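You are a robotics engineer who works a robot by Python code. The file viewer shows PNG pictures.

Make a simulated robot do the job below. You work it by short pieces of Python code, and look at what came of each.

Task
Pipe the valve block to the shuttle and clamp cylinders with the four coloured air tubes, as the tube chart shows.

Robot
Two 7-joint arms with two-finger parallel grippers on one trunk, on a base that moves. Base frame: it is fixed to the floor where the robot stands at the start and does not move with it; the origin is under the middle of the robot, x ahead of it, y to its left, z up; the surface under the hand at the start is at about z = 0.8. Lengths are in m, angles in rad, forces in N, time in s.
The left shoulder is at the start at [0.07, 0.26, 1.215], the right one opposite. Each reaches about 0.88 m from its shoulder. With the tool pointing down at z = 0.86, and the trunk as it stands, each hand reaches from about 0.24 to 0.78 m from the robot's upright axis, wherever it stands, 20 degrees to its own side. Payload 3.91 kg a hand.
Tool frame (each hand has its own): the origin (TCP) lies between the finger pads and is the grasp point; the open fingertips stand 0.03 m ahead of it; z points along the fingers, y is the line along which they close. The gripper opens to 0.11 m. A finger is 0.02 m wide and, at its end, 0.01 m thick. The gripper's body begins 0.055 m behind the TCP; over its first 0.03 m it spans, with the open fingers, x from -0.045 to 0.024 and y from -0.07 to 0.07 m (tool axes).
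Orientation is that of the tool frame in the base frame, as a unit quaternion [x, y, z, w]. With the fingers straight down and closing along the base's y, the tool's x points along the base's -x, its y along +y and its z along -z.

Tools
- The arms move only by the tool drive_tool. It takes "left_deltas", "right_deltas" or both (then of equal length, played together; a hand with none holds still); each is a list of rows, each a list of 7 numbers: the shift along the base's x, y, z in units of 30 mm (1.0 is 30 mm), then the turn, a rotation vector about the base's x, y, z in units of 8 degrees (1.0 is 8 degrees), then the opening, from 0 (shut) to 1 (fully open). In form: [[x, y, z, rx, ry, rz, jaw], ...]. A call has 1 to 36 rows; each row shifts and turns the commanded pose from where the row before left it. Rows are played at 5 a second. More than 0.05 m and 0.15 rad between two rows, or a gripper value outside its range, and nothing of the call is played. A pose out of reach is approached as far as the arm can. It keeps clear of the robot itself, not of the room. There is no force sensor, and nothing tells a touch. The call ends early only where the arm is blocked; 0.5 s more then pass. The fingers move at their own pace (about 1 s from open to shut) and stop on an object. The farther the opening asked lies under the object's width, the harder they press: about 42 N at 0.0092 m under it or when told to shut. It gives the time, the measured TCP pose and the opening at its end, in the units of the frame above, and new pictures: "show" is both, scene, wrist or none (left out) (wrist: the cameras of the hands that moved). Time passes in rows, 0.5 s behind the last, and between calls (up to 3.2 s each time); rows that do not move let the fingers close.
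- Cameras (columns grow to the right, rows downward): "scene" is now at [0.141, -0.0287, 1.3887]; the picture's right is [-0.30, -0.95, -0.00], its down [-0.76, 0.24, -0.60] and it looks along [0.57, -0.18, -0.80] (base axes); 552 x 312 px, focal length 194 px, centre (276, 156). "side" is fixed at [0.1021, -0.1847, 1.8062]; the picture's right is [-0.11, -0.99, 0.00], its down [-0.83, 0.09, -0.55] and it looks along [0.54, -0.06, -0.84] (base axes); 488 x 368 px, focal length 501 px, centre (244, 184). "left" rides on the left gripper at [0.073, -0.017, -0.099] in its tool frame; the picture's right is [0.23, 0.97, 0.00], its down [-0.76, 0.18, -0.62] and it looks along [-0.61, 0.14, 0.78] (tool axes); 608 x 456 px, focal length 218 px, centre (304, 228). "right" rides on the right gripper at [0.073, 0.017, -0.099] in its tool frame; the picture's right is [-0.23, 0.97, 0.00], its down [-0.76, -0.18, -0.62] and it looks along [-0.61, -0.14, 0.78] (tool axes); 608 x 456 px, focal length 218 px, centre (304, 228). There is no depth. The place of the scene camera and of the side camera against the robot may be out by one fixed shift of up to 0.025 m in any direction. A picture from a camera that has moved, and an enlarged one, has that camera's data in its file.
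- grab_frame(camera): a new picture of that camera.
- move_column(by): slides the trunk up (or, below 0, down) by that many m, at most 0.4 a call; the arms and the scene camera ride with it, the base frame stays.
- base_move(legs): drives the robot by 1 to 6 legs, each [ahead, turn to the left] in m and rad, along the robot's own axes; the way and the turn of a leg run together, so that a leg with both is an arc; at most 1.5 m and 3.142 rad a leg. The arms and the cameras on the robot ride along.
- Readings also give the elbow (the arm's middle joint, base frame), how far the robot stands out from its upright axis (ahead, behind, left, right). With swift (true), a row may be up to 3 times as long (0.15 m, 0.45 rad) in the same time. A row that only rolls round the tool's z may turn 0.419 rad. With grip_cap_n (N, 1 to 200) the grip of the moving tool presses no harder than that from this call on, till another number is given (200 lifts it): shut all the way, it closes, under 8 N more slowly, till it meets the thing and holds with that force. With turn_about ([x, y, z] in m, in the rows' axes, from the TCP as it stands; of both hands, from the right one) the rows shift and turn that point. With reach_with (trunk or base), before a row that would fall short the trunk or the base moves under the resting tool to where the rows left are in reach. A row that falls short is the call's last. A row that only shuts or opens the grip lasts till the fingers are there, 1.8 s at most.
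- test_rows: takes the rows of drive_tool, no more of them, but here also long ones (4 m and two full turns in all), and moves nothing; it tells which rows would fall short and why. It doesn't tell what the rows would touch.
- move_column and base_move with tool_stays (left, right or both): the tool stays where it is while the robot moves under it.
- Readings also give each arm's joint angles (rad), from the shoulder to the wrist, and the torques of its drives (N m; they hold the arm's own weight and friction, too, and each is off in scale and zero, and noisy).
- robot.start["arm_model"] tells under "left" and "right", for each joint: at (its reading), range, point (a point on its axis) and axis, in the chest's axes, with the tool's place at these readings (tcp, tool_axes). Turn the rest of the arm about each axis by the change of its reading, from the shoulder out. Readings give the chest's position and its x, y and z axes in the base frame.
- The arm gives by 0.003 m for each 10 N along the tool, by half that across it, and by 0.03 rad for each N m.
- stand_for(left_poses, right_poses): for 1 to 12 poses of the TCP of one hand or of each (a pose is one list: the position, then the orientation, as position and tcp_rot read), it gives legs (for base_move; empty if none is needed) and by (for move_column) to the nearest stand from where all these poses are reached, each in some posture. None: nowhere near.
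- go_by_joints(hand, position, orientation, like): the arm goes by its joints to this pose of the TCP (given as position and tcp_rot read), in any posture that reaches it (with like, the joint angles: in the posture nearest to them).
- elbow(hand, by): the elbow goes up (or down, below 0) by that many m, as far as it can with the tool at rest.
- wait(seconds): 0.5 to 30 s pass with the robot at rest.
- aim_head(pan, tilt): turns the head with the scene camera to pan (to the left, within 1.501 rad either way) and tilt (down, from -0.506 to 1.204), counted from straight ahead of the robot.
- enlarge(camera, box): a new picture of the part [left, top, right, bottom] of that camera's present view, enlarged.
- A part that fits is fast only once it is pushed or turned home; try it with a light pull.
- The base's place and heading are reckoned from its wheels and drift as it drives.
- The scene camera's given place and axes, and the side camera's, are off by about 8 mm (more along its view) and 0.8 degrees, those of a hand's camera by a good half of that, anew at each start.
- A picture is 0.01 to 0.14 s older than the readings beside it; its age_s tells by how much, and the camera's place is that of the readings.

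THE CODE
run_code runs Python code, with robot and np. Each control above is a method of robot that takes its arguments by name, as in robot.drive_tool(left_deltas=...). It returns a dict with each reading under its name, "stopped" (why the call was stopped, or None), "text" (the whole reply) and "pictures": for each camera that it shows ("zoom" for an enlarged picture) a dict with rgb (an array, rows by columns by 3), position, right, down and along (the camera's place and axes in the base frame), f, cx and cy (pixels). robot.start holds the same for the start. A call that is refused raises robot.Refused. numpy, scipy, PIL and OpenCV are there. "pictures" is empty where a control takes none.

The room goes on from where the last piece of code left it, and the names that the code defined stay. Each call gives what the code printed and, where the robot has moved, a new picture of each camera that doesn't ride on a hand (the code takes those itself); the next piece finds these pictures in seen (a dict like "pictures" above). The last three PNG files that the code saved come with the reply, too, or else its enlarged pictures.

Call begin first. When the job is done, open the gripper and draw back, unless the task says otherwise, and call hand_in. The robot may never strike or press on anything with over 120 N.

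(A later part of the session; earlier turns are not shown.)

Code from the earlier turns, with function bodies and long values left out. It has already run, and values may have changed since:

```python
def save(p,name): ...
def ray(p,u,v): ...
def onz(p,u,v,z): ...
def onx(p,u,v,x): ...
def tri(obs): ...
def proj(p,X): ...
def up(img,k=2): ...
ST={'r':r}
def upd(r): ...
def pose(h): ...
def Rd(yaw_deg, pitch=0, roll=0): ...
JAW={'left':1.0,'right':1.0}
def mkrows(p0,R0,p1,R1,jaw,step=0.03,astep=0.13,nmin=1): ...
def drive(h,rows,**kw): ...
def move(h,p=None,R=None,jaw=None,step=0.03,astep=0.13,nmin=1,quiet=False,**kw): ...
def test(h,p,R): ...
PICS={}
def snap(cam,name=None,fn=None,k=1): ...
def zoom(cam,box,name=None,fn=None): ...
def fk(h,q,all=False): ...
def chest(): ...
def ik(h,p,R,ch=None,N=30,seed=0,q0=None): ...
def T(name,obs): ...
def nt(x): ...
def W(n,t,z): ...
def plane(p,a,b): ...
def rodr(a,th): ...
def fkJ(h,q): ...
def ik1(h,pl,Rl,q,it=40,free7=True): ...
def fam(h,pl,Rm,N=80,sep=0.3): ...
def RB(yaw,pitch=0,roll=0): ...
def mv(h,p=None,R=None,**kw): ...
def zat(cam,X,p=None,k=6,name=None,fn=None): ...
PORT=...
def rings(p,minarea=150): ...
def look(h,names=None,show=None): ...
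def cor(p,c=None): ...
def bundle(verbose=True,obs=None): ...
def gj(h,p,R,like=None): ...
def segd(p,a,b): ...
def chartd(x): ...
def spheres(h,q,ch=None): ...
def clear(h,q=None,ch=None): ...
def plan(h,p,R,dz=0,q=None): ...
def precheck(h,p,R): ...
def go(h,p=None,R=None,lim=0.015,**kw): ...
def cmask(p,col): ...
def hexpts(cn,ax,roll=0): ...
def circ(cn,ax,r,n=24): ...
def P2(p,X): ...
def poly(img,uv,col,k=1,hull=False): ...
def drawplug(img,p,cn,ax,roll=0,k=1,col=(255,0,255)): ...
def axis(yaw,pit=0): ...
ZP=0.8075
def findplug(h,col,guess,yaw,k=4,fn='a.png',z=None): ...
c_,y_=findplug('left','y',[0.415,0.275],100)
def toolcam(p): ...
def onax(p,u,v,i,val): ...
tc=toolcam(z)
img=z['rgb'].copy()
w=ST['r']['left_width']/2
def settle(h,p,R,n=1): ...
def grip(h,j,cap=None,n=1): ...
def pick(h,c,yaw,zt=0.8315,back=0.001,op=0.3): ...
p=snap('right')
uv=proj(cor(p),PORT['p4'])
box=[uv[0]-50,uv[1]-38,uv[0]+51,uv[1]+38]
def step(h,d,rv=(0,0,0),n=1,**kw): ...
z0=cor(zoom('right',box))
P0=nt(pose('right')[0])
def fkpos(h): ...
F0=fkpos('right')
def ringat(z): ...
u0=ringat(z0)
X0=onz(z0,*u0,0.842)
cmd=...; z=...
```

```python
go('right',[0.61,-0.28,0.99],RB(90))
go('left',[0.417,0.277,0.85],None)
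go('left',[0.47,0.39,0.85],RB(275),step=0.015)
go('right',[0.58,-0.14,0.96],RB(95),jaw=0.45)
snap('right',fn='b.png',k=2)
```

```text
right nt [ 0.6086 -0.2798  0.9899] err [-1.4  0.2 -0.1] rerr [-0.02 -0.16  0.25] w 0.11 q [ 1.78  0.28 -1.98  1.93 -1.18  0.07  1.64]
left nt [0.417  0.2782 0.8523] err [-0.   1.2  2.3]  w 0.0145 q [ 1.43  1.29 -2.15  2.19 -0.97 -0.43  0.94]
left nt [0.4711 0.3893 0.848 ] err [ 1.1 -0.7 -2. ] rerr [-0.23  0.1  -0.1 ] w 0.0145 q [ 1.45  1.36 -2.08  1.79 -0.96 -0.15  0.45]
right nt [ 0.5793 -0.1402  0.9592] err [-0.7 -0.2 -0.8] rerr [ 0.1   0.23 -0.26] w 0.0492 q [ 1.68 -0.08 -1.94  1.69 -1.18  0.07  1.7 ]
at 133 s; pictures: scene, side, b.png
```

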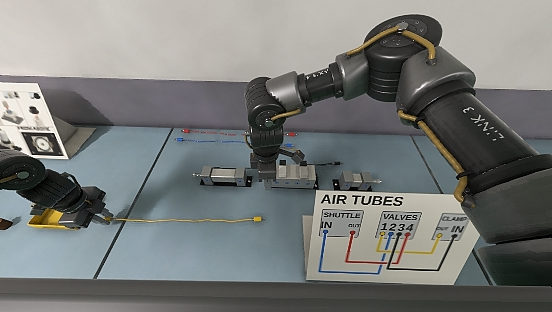

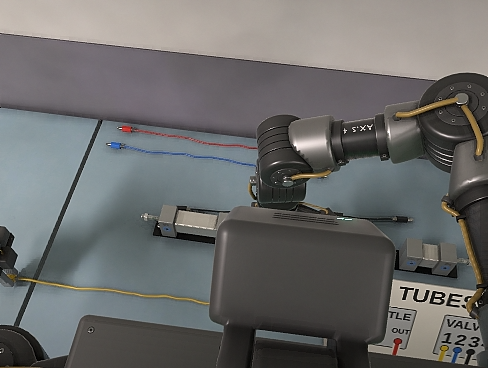

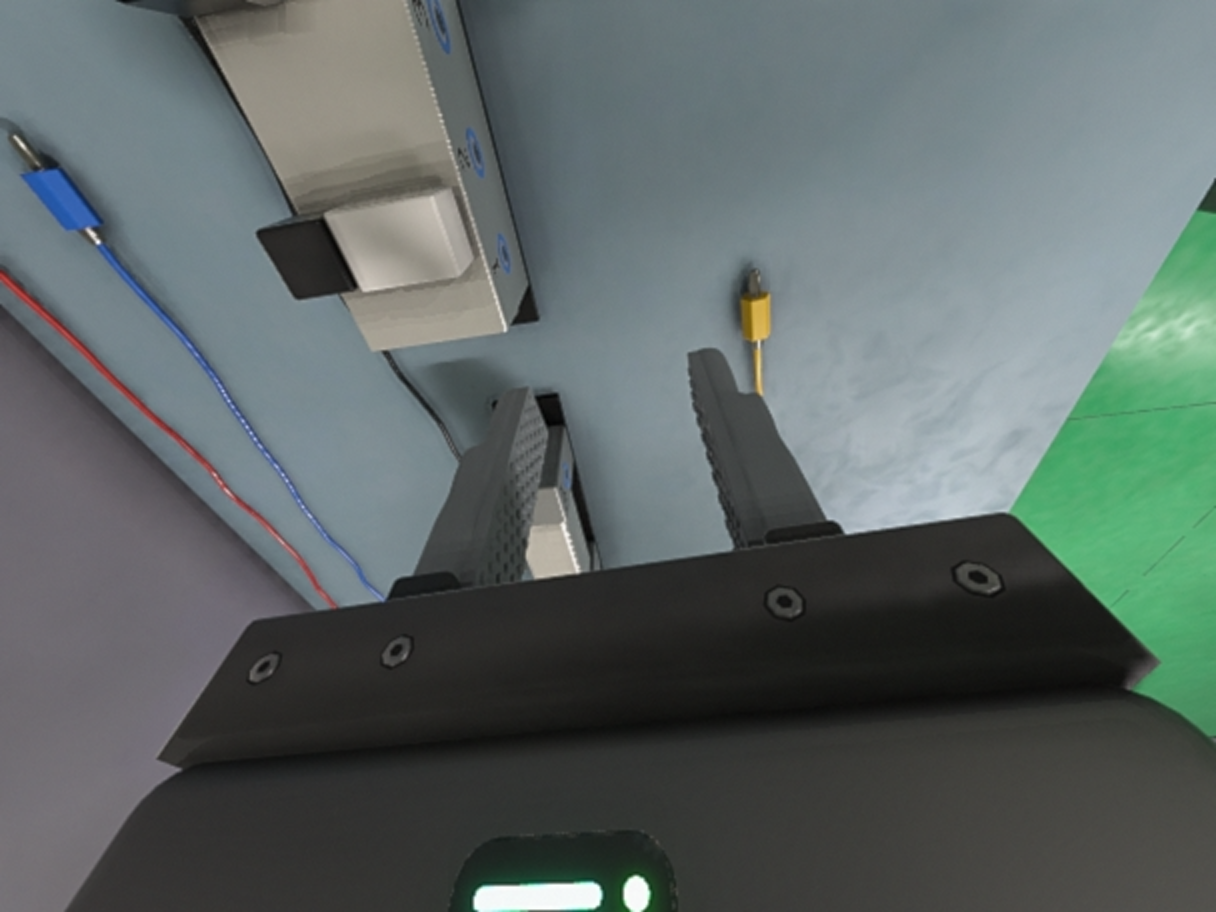

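```python
g=nt(onz(cor(snap('right')),378,158,ZP));print(g)
c_,y_=findplug('right','y',g,-90)
print(precheck('right',[c_[0],c_[1],0.89],RB(y_+180)),precheck('right',[c_[0],c_[1],0.83],RB(y_+180)))
plan('right',[c_[0],c_[1],0.83],RB(y_+180))
```

```text
[ 0.4991 -0.1091  0.8075]
y plug [ 0.4992 -0.1087  0.8075] yaw -84.1 res px 1.2
((np.float64(0.06509047441845583), 'cam'), (np.float64(0.3082146126305236), 'upper')) ((np.float64(0.05756183378425861), 'cam'), (np.float64(0.30756941649036357), 'upper'))
   [ 1.61 -0.4  -2.42  1.67 -0.71 -0.03  1.96] 0.0 chart 0.058 cam wall 0.340 upper
   [ 1.4  -0.24 -2.1   1.62 -1.09 -0.19  1.77] 0.17 chart 0.058 cam wall 0.325 upper
   [ 1.14 -0.14 -1.72  1.54 -1.47 -0.42  1.61] 0.0 chart 0.018 upper wall 0.344 upper
at 133 s; pictures: a.png
```

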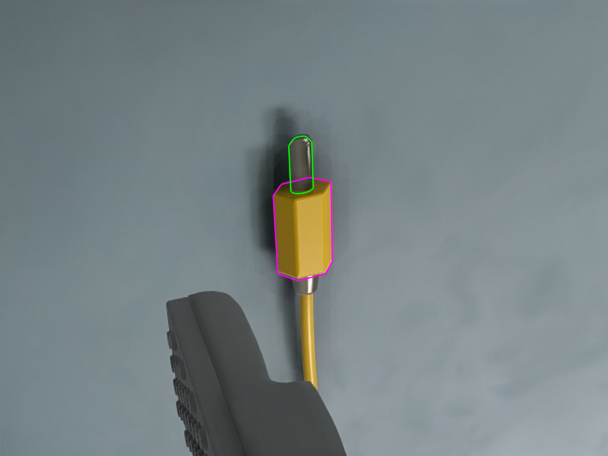

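```python
go('right',[c_[0]+.01,c_[1]+0.005,0.92],RB(y_+180))
go('right',[c_[0],c_[1],0.88],RB(y_+180));print(clear('right'))
c_,y_=findplug('right','y',c_,y_)
def pick(h,c,yaw,zt=0.8312,back=0.001,op=0.3,fn='b.png'):
    g=np.array(c)-nt(axis(yaw))*back;R=RB(yaw+180)
    go(h,[g[0],g[1],0.855],R,jaw=op)
    go(h,[g[0],g[1],zt],R,step=0.012)
    grip(h,0,cap=40,n=3)
    return inhand(h,fn)
HB={'left':[250,140,351,216],'right':[260,140,361,216]}
def inhand(h,fn='b.png'):
    z=zoom(h,HB[h],h+'_in');tc=toolcam(z);img=z['rgb'].copy()
    # nominal plug in the tool frame
    ax=np.array([1.,0,0]);drawplug(img,tc,np.array([0.001,0,0.0237]),ax);save(img,fn);return z
pick('right',c_,y_);print(clear('right'))
```

```text
right nt [ 0.5085 -0.1044  0.9215] err [-0.7 -0.8  1.5] rerr [ 0.06 -0.25  0.09] w 0.0492 q [ 1.6  -0.22 -1.95  1.77 -1.18 -0.05  1.89]
right nt [ 0.5003 -0.1074  0.8792] err [ 1.1  1.3 -0.8] rerr [ 0.07 -0.09  0.09] w 0.0492 q [ 1.5  -0.22 -2.02  1.72 -1.14 -0.13  1.85]
chart 0.065 cam wall 0.317 upper
y plug [ 0.4994 -0.1084  0.8075] yaw -84.0 res px 1.75
right nt [ 0.4993 -0.1088  0.8541] err [ 0.  -1.4 -0.9] rerr [0.   0.   0.31] w 0.033 q [ 1.45 -0.23 -2.06  1.67 -1.12 -0.16  1.81]
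right nt [ 0.5007 -0.1062  0.8321] err [1.4 1.1 0.9] rerr [ 0.01  0.16 -0.26] w 0.033 q [ 1.38 -0.23 -2.06  1.6  -1.13 -0.19  1.76]
right width 0.0144 [ 0.5004 -0.1066  0.833 ]
chart 0.061 cam wall 0.326 upper
at 138 s; pictures: scene, side, a.png, b.png
```

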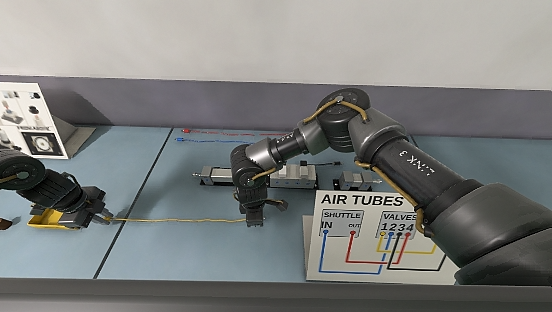

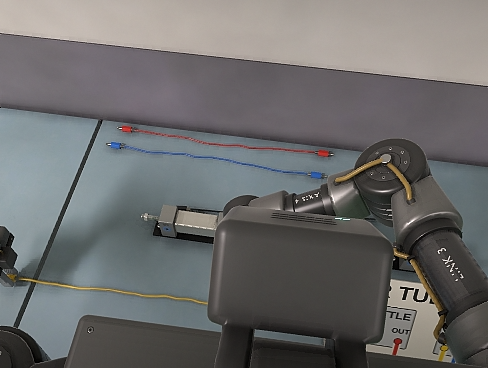

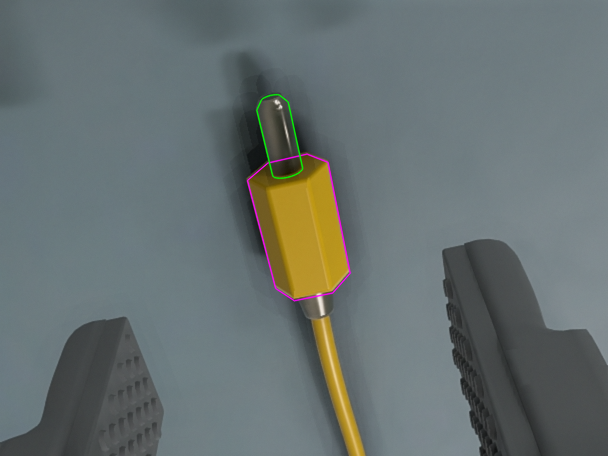

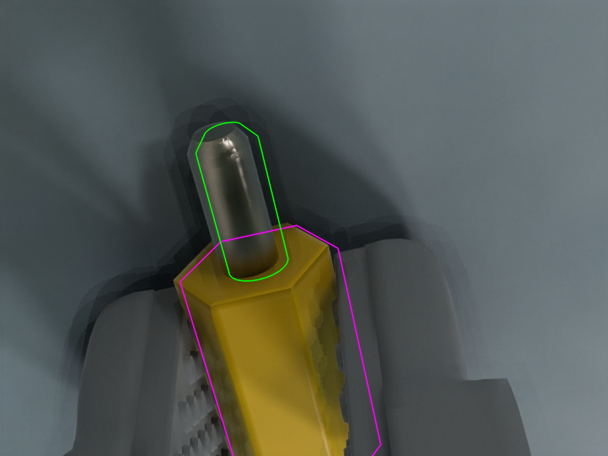

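```python
def go2(pl,Rl,pr,Rr,step=0.02,astep=0.1,lim=0.015):
    for h,p,R in(('left',pl,Rl),('right',pr,Rr)):
        a,b=precheck(h,p,R)
        if a[0]<lim or b[0]<lim: raise RuntimeError('%s too close: chart %s wall %s'%(h,a,b))
    def rws(h,p,R,n):
        p0,R0=pose(h);return mkrows(p0,R0,W(*p),R if R is not None else R0,JAW[h],step,astep,n)
    n=max(len(rws('left',pl,Rl,1)),len(rws('right',pr,Rr,1)));a=rws('left',pl,Rl,n);b=rws('right',pr,Rr,n)
    for i in range(0,n,36):
        r=upd(robot.drive_tool(left_deltas=np.array(a[i:i+36]).tolist(),right_deltas=np.array(b[i:i+36]).tolist()))
        s=[l for l in r['text'].split('\n') if 'out of reach' in l or 'blocked' in l]
        if s or r['stopped']: print(s);break
    for h,p in(('left',pl),('right',pr)): print(h,nt(pose(h)[0]),'err',np.round((nt(pose(h)[0])-p)*1000,1),r[h+'_width'],np.round(r[h+'_joint angles'],2),clear(h))
    return r
go2([0.48,0.37,0.87],RB(272),[0.51,-0.108,0.87],RB(95))
go2([0.54,0.30,0.87],RB(270),[0.565,-0.17,0.87],RB(100))
go2([0.55,0.12,0.87],RB(270),[0.57,-0.33,0.87],RB(120))
go2([0.55,0.0,0.86],RB(265),[0.575,-0.428,0.8665],RB(180))
snap('left',fn='a.png',k=2);snap('right',fn='b.png',k=2)
```

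```text
left [0.4789 0.3701 0.8717] err [-1.1  0.1  1.7] 0.0145 [ 1.54  1.34 -2.12  1.86 -1.01 -0.16  0.48] chart 0.502 upper wall 0.395 body
right [ 0.5105 -0.108   0.87  ] err [ 0.5 -0.  -0. ] 0.0144 [ 1.45 -0.21 -2.    1.66 -1.18 -0.14  1.8 ] chart 0.070 cam wall 0.318 upper
left [0.5391 0.3009 0.8696] err [-0.9  0.9 -0.4] 0.0145 [ 1.5   1.11 -2.06  1.84 -1.04 -0.17  0.66] chart 0.484 upper wall 0.335 body
right [ 0.5644 -0.1696  0.8696] err [-0.6  0.4 -0.4] 0.0144 [ 1.49 -0.03 -2.03  1.67 -1.12 -0.12  1.55] chart 0.075 j6 wall 0.302 upper
left [0.5525 0.1192 0.8692] err [ 2.5 -0.8 -0.8] 0.0145 [ 1.46  0.7  -2.02  1.99 -1.12 -0.28  1.22] chart 0.335 j6 wall 0.314 j5
right [ 0.5688 -0.329   0.8698] err [-1.2  1.  -0.2] 0.0144 [ 1.55  0.36 -2.15  1.95 -1.01 -0.22  1.02] chart 0.032 body wall 0.301 j5
left [ 0.5485 -0.0009  0.8609] err [-1.5 -0.9  0.9] 0.0145 [ 1.42  0.38 -1.98  1.94 -1.18 -0.3   1.42] chart 0.219 j6 wall 0.316 j5
right [ 0.575  -0.4273  0.8653] err [ 0.   0.7 -1.2] 0.0144 [ 1.56  0.62 -2.21  1.96 -0.96 -0.24 -0.27] chart 0.044 j6 wall 0.273 cam
at 146 s; pictures: scene, side, a.png, b.png
```

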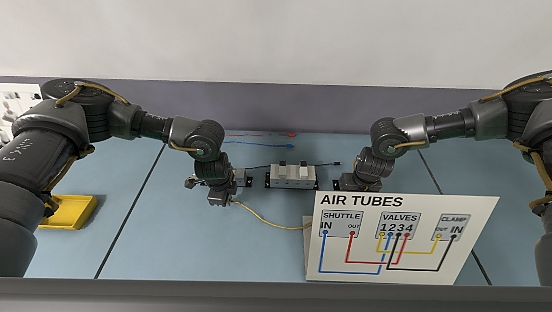

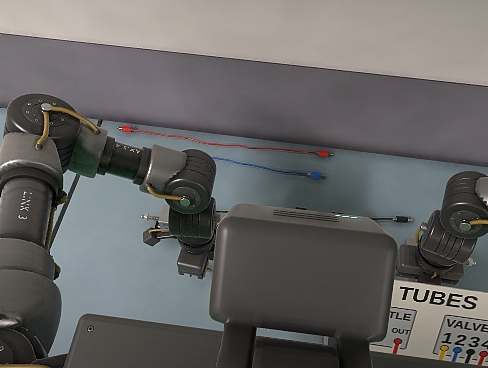

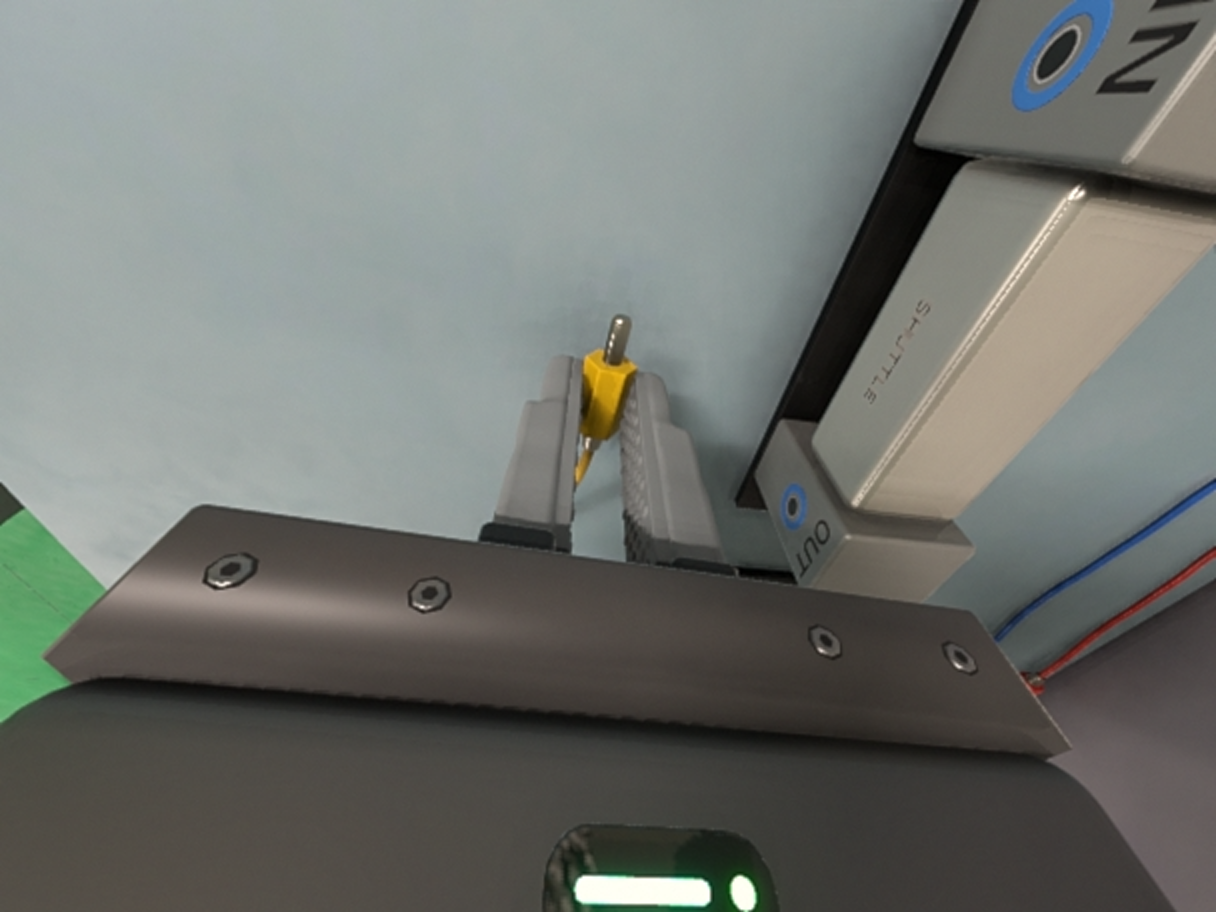

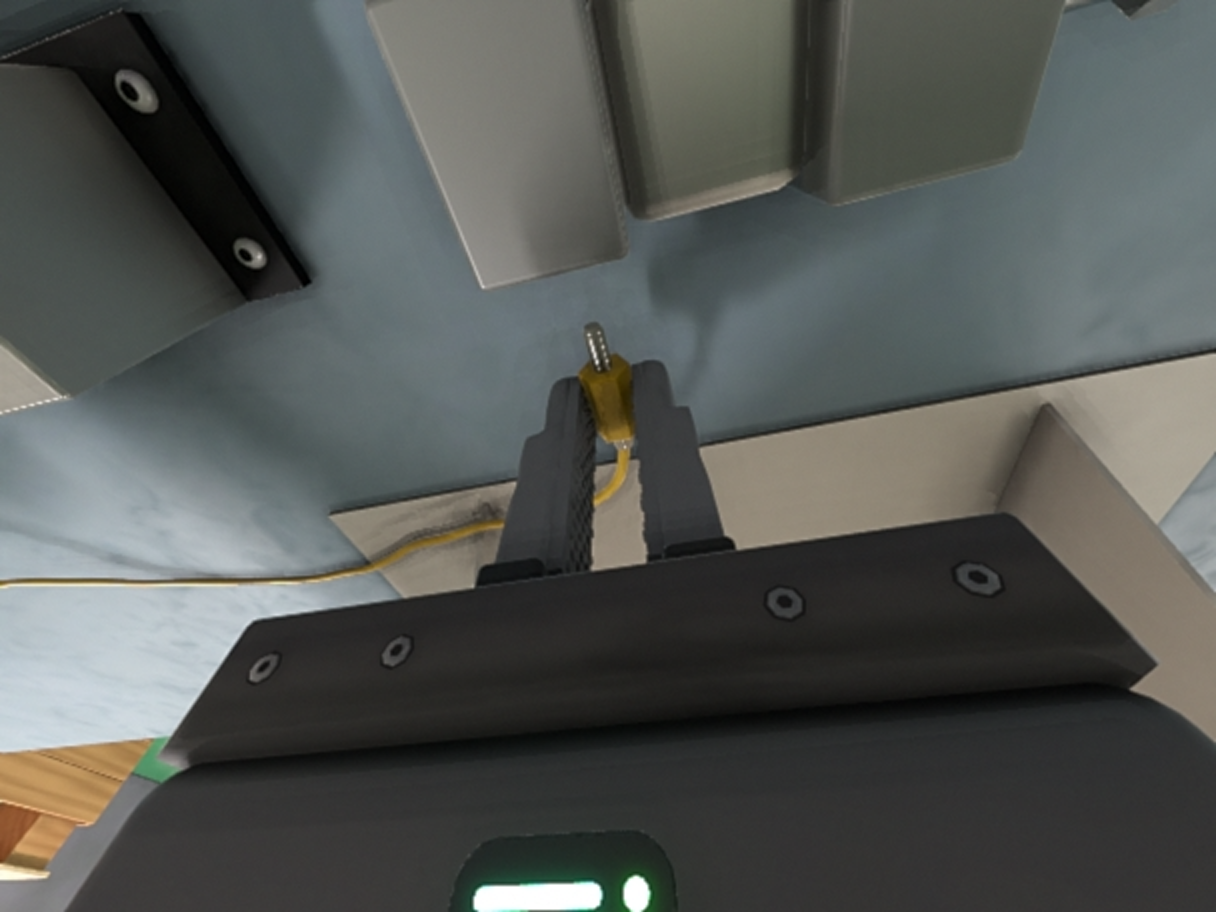

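```python
def putdown(h,p,yaw,op=0.3):
    go(h,[p[0],p[1],0.85],RB(yaw+180));go(h,[p[0],p[1],0.8325],None,step=0.01)
    grip(h,op,n=2);go(h,[p[0],p[1],0.90],None)
putdown('left',[0.53,-0.04],75)
go('left',[0.55,-0.12,0.94],RB(270,15),jaw=1.0)
go('left',[0.55,-0.26,0.92],RB(275,35));print(clear('left'))
p=snap('left',fn='a.png',k=2)
z=zat('left',PORT['clOUT']-W(0.015,0,0),cor(p),fn='b.png')
```

```text
left nt [ 0.5287 -0.0396  0.8495] err [-1.3  0.4 -0.5] rerr [ 0.04  0.16 -0.15] w 0.0145 q [ 1.38  0.27 -1.99  1.93 -1.19 -0.33  1.34]
left nt [ 0.5303 -0.0409  0.8327] err [ 0.3 -0.9  0.2]  w 0.0145 q [ 1.35  0.27 -2.    1.88 -1.16 -0.35  1.3 ]
left width 0.0332 [ 0.5303 -0.041   0.8326]
left nt [ 0.5298 -0.0376  0.9003] err [-0.2  2.4  0.3]  w 0.0332 q [ 1.49  0.29 -1.94  2.05 -1.25 -0.25  1.44]
left nt [ 0.5526 -0.1211  0.9397] err [ 2.6 -1.1 -0.3] rerr [-0.08  0.12 -0.15] w 0.1094 q [ 1.48  0.28 -1.79  1.99 -1.12 -0.2   1.62]
left nt [ 0.5491 -0.2569  0.9202] err [-0.9  3.1  0.2] rerr [ 0.12 -0.15  0.04] w 0.1094 q [ 1.27  0.15 -1.72  1.82 -0.8  -0.37  1.5 ]
    chart 0.036 body wall 0.325 j5
chart 0.036 body wall 0.325 j5
at 152 s; pictures: scene, side, a.png, b.png
```

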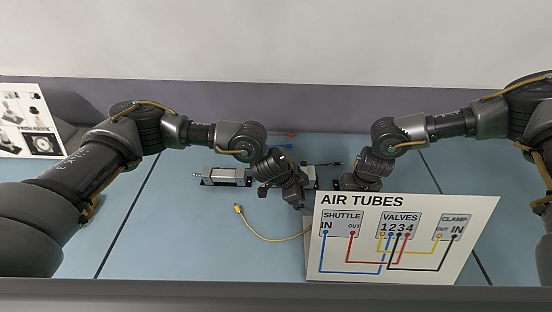

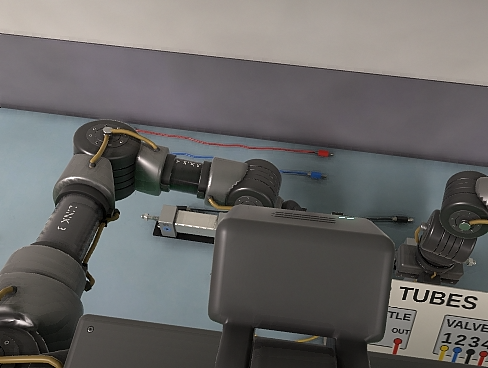

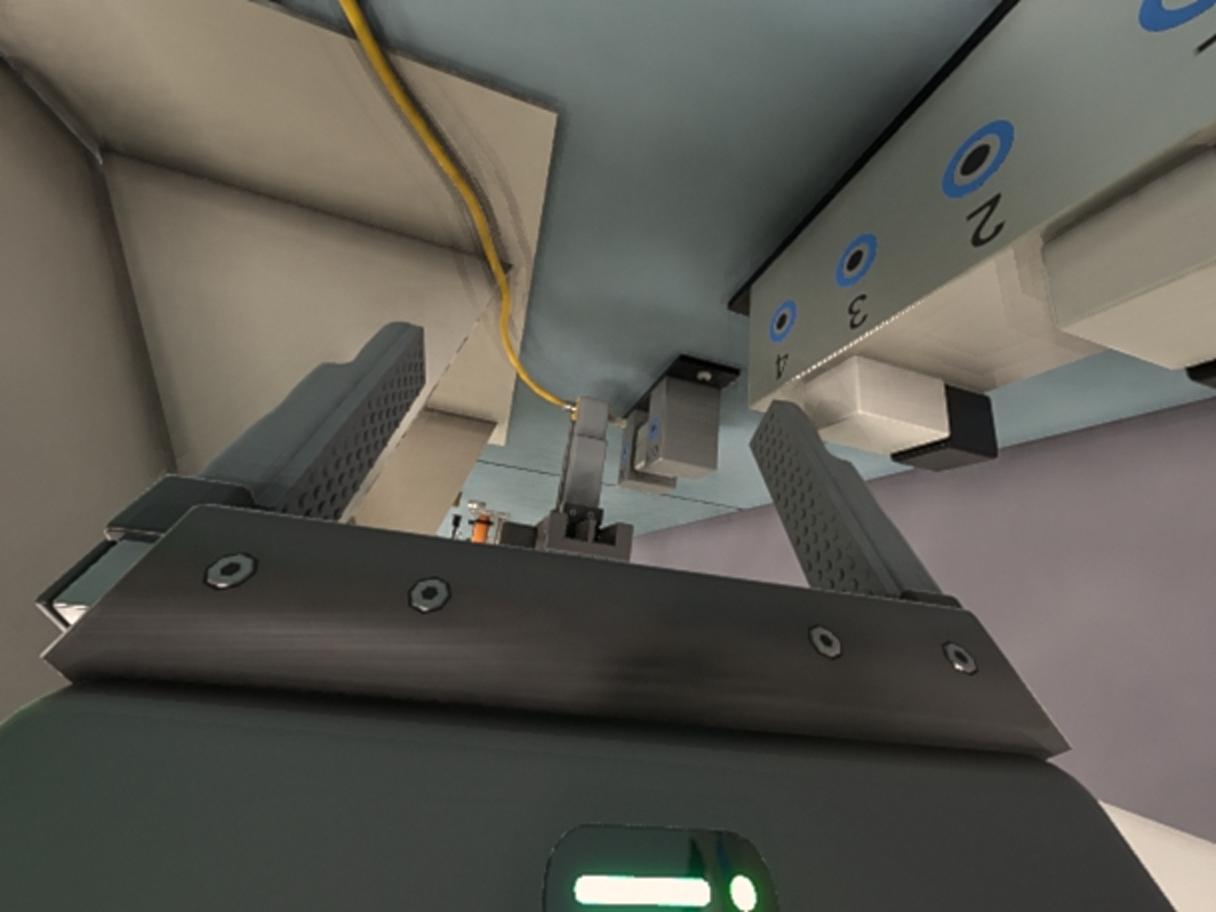

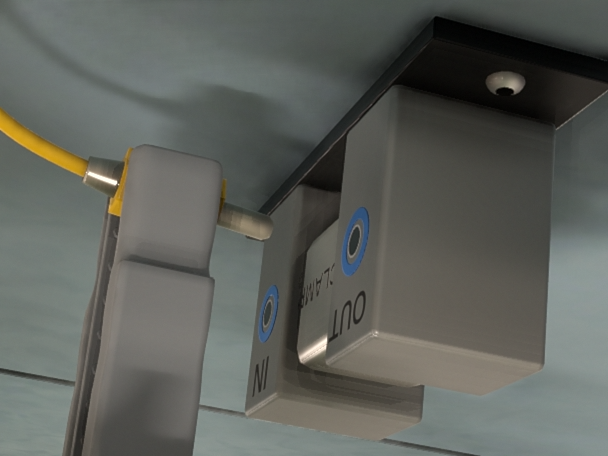

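```python
NV=W(1,0,0);TV=W(0,1,0)
SV={}
def sideview(o,port,new=False,fn='a.png',k=3,crop=(100,80)):
    X=PORT[port]
    if new or SV.get('key')!=(o,port):
        p=cor(snap(o));uv=proj(p,X-NV*0.012);l=int(np.clip(uv[0]-50,0,506));t=int(np.clip(uv[1]-38,0,379))
        SV.update(key=(o,port),box=[l,t,l+101,t+76],cam=None)
    zz=zoom(o,SV['box']);z=cor(zz)
    if SV['cam'] is None: SV['cam']=z
    z=dict(SV['cam']);z['rgb']=zz['rgb']
    e=proj(z,X);rs=[r for r in rings(z) if np.linalg.norm(r[0]-e)<25]
    if rs:
        d=rs[0][0]-e;z['cx']+=d[0];z['cy']+=d[1];SV['cam']=z;print('ring anchored, shift px',np.round(d,1))
    else: print('ring not seen, old anchor')
    v=X-z['position'];dist=np.linalg.norm(v);v/=dist;pe=np.cross(NV,v);pe/=np.linalg.norm(pe)
    if pe[2]<0:pe=-pe
    SV['pe']=nt(pe);SV['z']=z
    img=up(z['rgb'],k)
    for s in(-1,1): poly(img,P2(z,[X+pe*0.003*s-NV*0.03,X+pe*0.003*s]),(0,255,0),k)
    poly(img,P2(z,circ(X,NV,0.003)),(0,255,0),k);poly(img,P2(z,circ(X,NV,0.0083)),(255,0,0),k)
    for d in(0.005,0.01,0.015,0.02): poly(img,P2(z,[X+pe*0.003-NV*d,X+pe*0.0045-NV*d]),(0,255,0),k)
    c=proj(z,X-NV*0.01)*k;sc=z['f']/(X-z['position']).dot(z['along'])/1000*k
    hw,hh=int(sc*28),int(sc*20);l=int(max(0,c[0]-hw));t=int(max(0,c[1]-hh));img=img[t:t+2*hh,l:l+2*hw]
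    up_=proj(z,X+pe*0.001)-proj(z,X)
    if up_[1]>0: img=img[::-1,::-1]
    save(np.ascontiguousarray(img),fn);print('px/mm %.1f'%sc,'image-up is (n,t,z)',np.round(SV['pe'],2))
def tipnow(h,tt):
    P_,R_=pose(h);return nt(P_+R_.apply(tt))
TT={'right':np.array([0.027,-0.0008,0.0245])}
print(tipnow('right',TT['right']),nt(PORT['clOUT']))
step('right',[0.018,0,0.001],n=2)
print(tipnow('right',TT['right']),fkpos('right'))
sideview('left','clOUT',True)
z=zoom('right',[220,90,372,204],'own');save(up(z['rgb']),'b.png')
```

```text
[ 0.6022 -0.4262  0.8411] [ 0.6255 -0.4277  0.8416]
[ 0.6207 -0.4278  0.8436] [ 0.5942 -0.429   0.8676]
ring anchored, shift px [-3.2  4.5]
px/mm 12.4 image-up is (n,t,z) [-0.   -0.38  0.92]
at 153 s; pictures: scene, side, a.png, b.png
```

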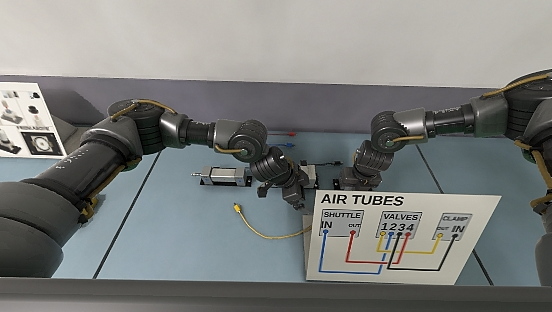

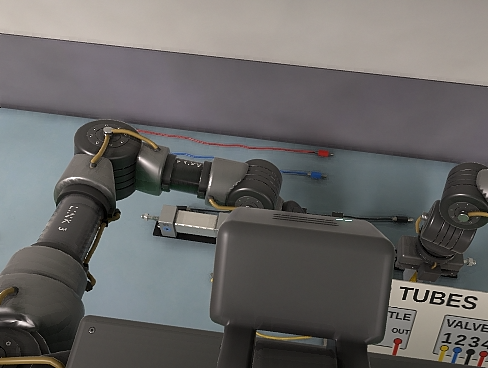

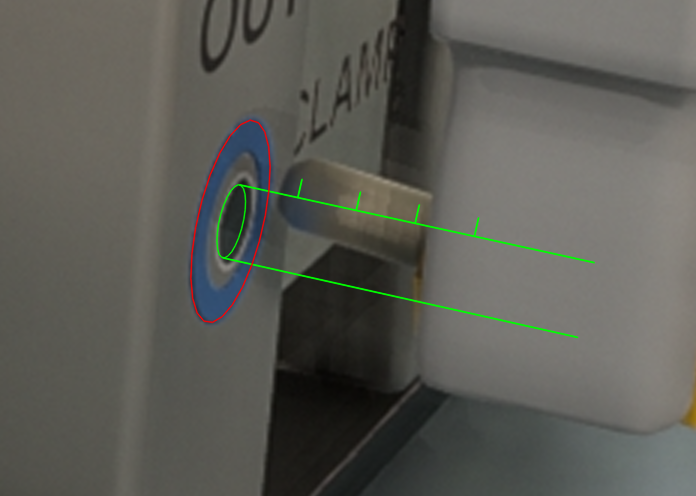

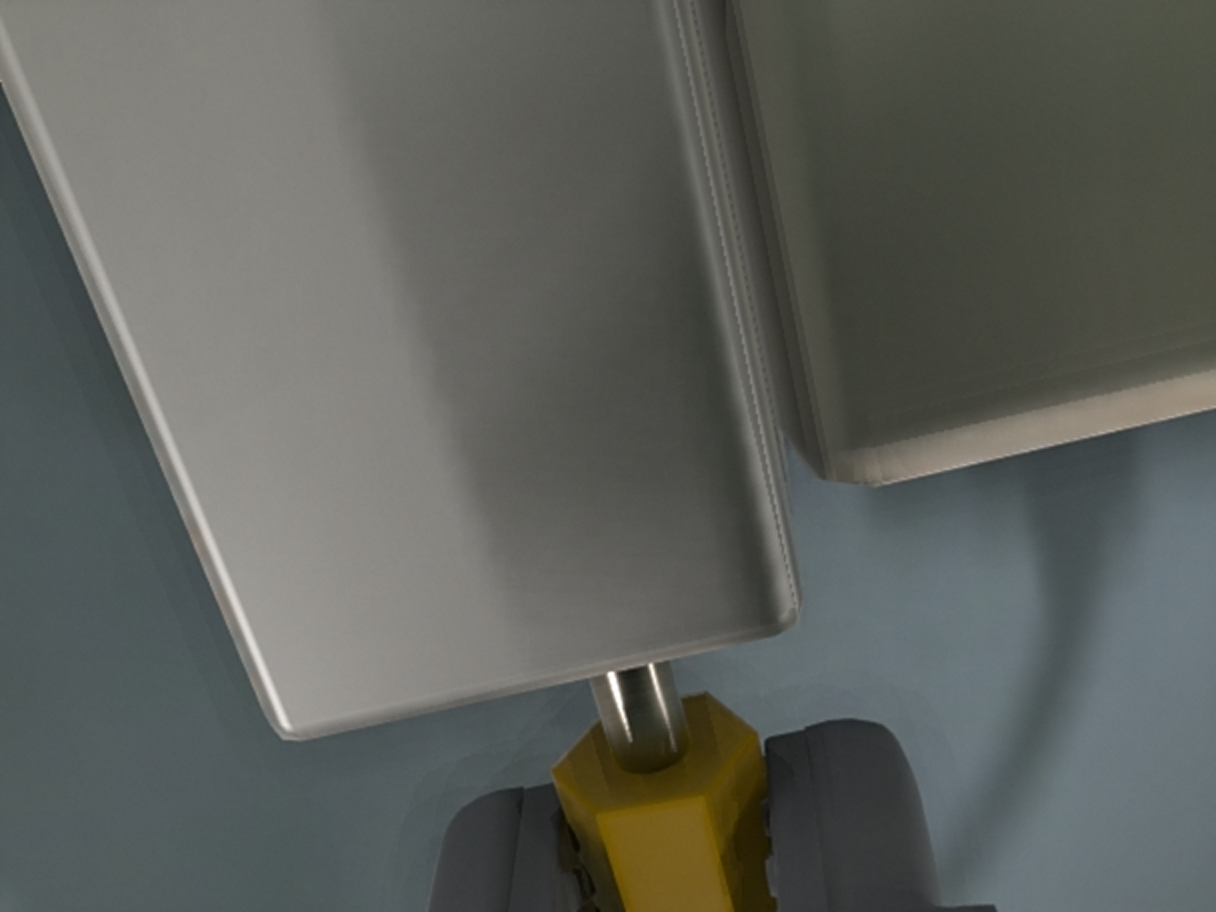

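```python
z=cor(PICS['own'])
a=nt(onz(z,276/2,738/2,0.870));b=nt(onz(z,803/2,622/2,0.870));s1=nt(onz(z,631/2,672/2,0.8445));s2=nt(onz(z,650/2,745/2,0.8445))
print(a,b,(a+b)/2,np.linalg.norm(a-b),s1,s2)
zs=SV['z'];print(nt(zs['position']))
```

```text
[ 0.6276 -0.41    0.87  ] [ 0.6276 -0.441   0.87  ] [ 0.6276 -0.4255  0.87  ] 0.031052283167986947 [ 0.6157 -0.4276  0.8445] [ 0.6098 -0.4275  0.8445]
[ 0.525  -0.1496  0.9567]
at 153 s; pictures: none, as the robot has not moved
```

```python
def adj(h,d,rv=(0,0,0)):
    P_,R_=pose(h);ta=R_.apply(TT[h])
    r=step(h,np.array(d)/1000,rv,turn_about=[float(x) for x in ta]) if np.any(rv) else step(h,np.array(d)/1000)
    print('tip',tipnow(h,TT[h]),'w',r[h+'_width']);return r
def ownview(h,fn='b.png'):
    z=zoom(h,[220,90,372,204] if h=='right' else [236,90,388,204],'own');save(up(z['rgb']),fn);return cor(z)
adj('right',[0,2,-2.4],(0,2.5,0))
sideview('left','clOUT');z=ownview('right')
```

```text
tip [ 0.6212 -0.4246  0.8395] w 0.0144
ring not seen, old anchor
px/mm 12.4 image-up is (n,t,z) [-0.   -0.38  0.92]
at 154 s; pictures: scene, side, a.png, b.png
```

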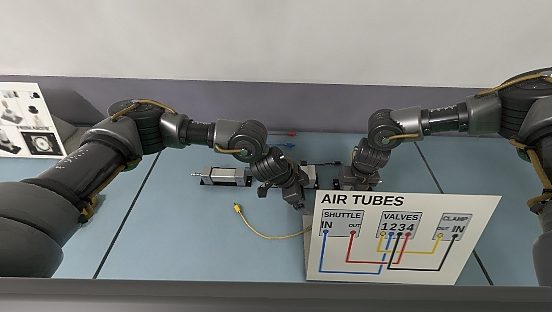

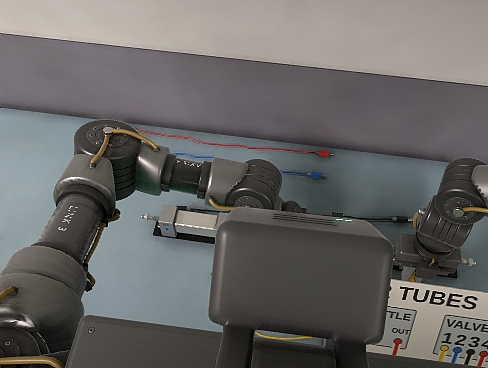

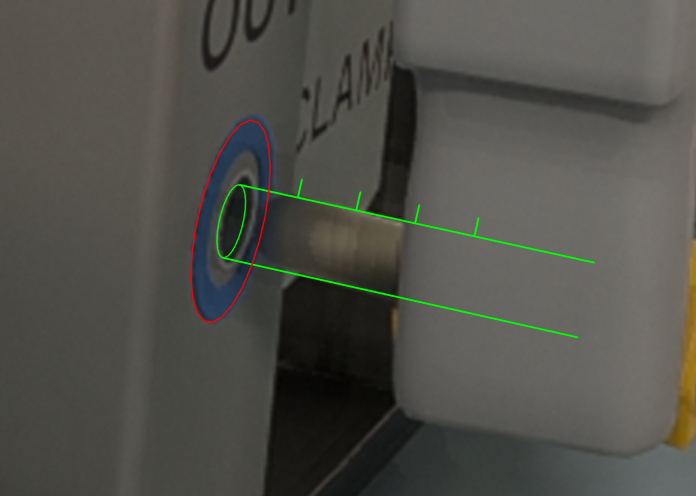

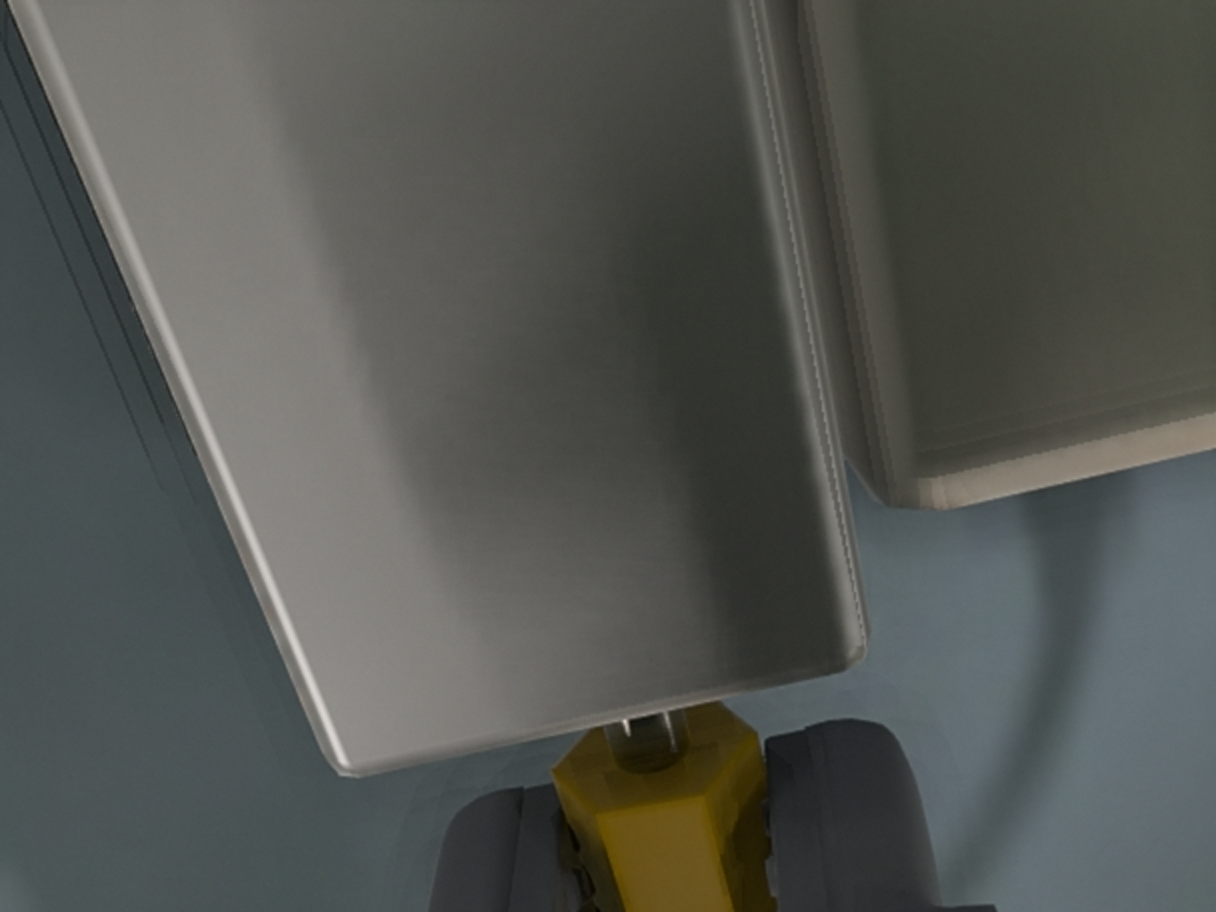

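```python
def lat(z,pa,pb,ps,zt=0.870,zs=0.842):
    a=nt(onz(z,pa[0]/2,pa[1]/2,zt));b=nt(onz(z,pb[0]/2,pb[1]/2,zt));s=nt(onz(z,ps[0]/2,ps[1]/2,zs))
    print('cap',a,b,'w',round(np.linalg.norm(a-b),4),'stem',s,'stem - centre mm %.1f'%((s[1]-(a[1]+b[1])/2)*1000))
lat(z,(336,778),(869,660),(650,745))
def tq(h): return np.array(ST['r'][h+'_joint torques'])
def force(h,t0):
    c,C=chest();J=fkJ(h,np.array(ST['r'][h+'_joint angles']))[3]
    f=np.linalg.lstsq(J[:3].T,tq(h)-t0,rcond=None)[0];return np.round(nt(C@f),1)
t0=tq('right')
adj('right',[6,0,0]);print(force('right',t0),fkpos('right'))
sideview('left','clOUT')
```

```text
cap [ 0.6277 -0.4097  0.87  ] [ 0.628  -0.4406  0.87  ] w 0.0308 stem [ 0.6103 -0.4239  0.842 ] stem - centre mm 1.2
tip [ 0.6267 -0.4273  0.8402] w 0.0144
[ 2.1  1.6 -1.4] [ 0.6007 -0.4271  0.8653]
ring not seen, old anchor
px/mm 12.4 image-up is (n,t,z) [-0.   -0.38  0.92]
at 155 s; pictures: scene, side, a.png
```

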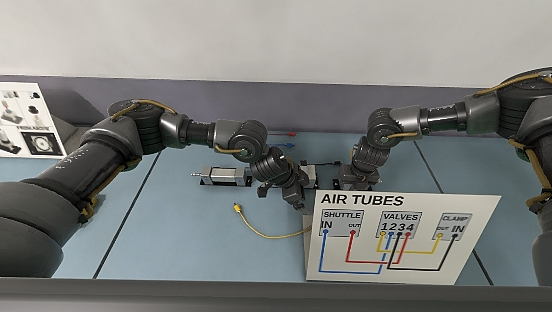

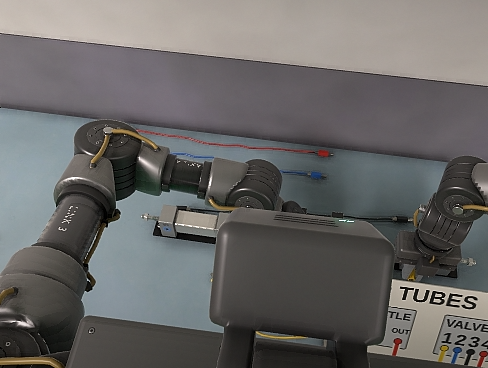

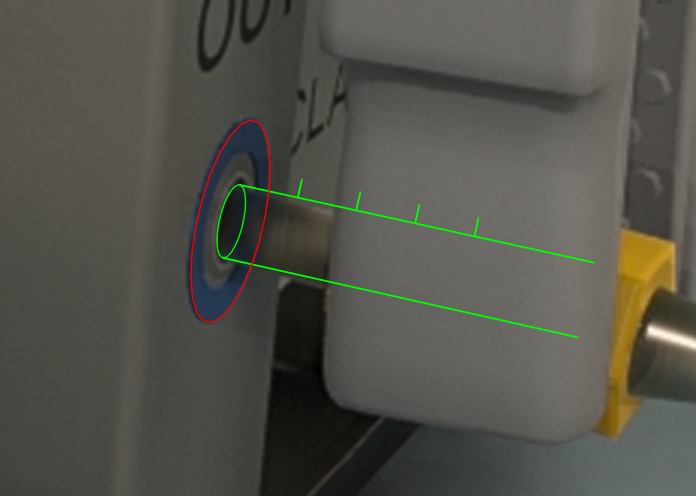

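```python
for i in range(3):
    step('right',[0.003,0,0]);print(force('right',t0),fkpos('right'),tipnow('right',TT['right']))
sideview('left','clOUT');z=ownview('right')
```

```text
[ 3.3  2.8 -2.9] [ 0.6021 -0.4265  0.8661] [ 0.6289 -0.4266  0.8401]
[ 5.3  3.2 -2. ] [ 0.6055 -0.4266  0.8662] [ 0.6321 -0.4258  0.8398]
[ 7.3  2.3 -1.6] [ 0.606  -0.4264  0.8663] [ 0.6326 -0.4258  0.8399]
ring not seen, old anchor
px/mm 12.4 image-up is (n,t,z) [-0.   -0.38  0.92]
at 157 s; pictures: scene, side, a.png, b.png
```

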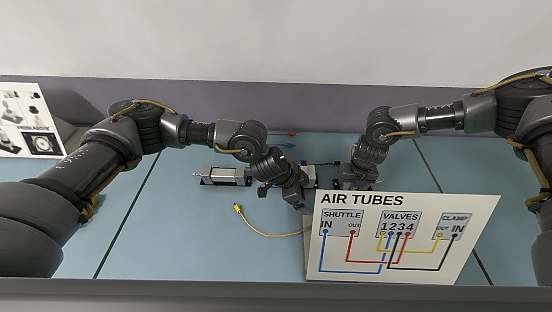

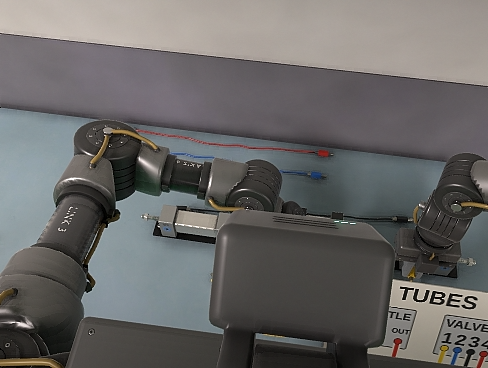

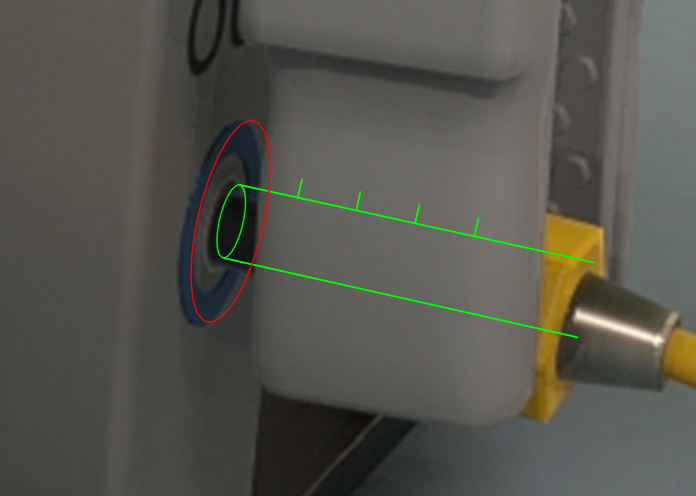

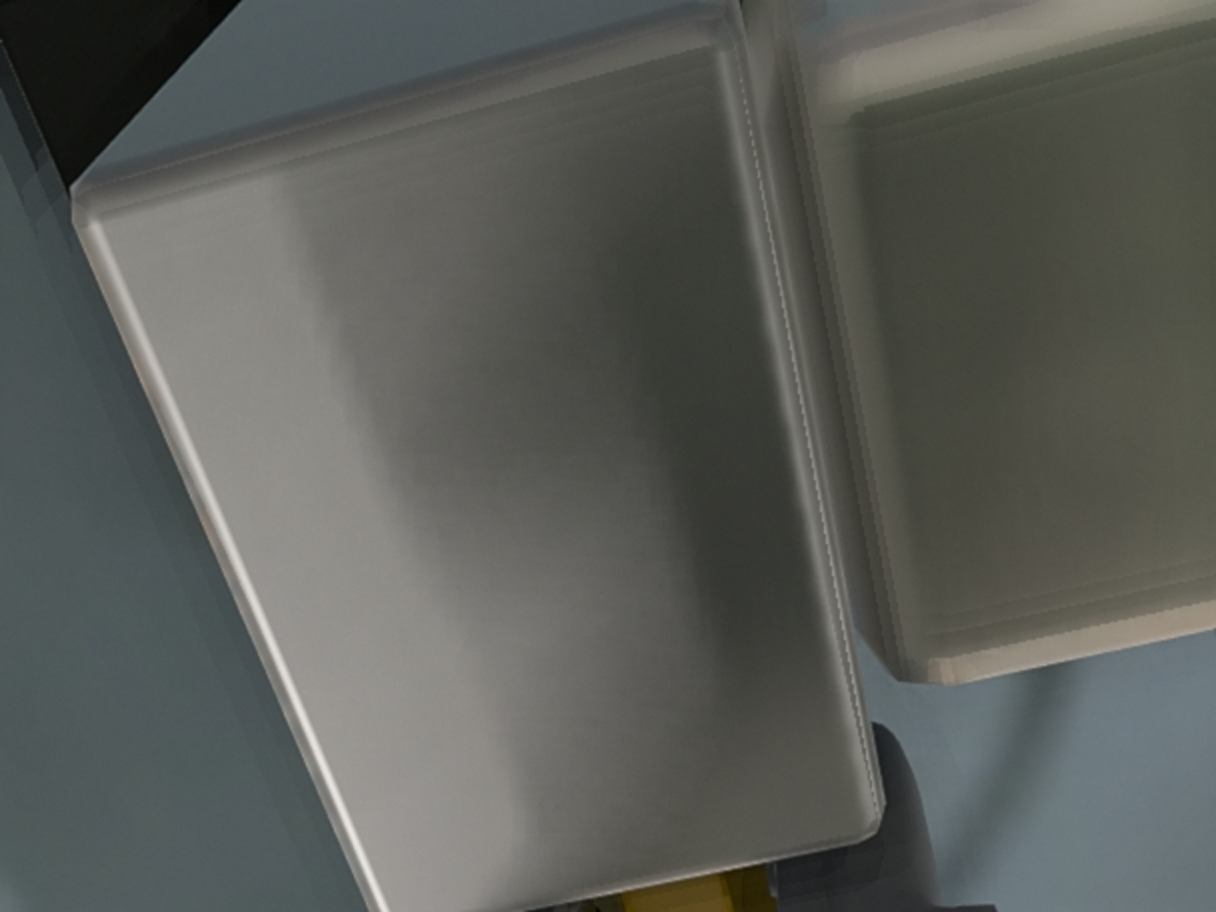

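```python
for i in range(6):
    r=step('right',[0.002,0,0]);f=force('right',t0);print(f,fkpos('right'),tipnow('right',TT['right']),r['right_width'],r['robot x, y, heading'])
    if f[0]>25 or r['stopped']: break
sideview('left','clOUT');z=ownview('right')
```

```text
[9.3 2.2 1. ] [ 0.608  -0.4267  0.8663] [ 0.6329 -0.4264  0.8401] 0.0144 [0.0884, -0.2021, -0.242]
[11.1  1.   1.9] [ 0.6081 -0.4268  0.8662] [ 0.6331 -0.4263  0.8401] 0.0144 [0.0884, -0.2021, -0.242]
[14.   0.8  2.7] [ 0.6105 -0.4258  0.8676] [ 0.6341 -0.4254  0.841 ] 0.0144 [0.0884, -0.2021, -0.242]
[11.8  1.5  2.5] [ 0.6135 -0.4274  0.8677] [ 0.6371 -0.4258  0.8412] 0.0144 [0.0884, -0.2021, -0.242]
[15.1  0.6  0.5] [ 0.6144 -0.4273  0.8678] [ 0.6382 -0.4262  0.8409] 0.0144 [0.0884, -0.2021, -0.242]
[17.7  0.5  5.3] [ 0.6126 -0.4269  0.8667] [ 0.6383 -0.4261  0.8409] 0.0144 [0.0883, -0.202, -0.242]
ring not seen, old anchor
px/mm 12.4 image-up is (n,t,z) [-0.   -0.38  0.92]
at 160 s; pictures: scene, side, a.png, b.png
```

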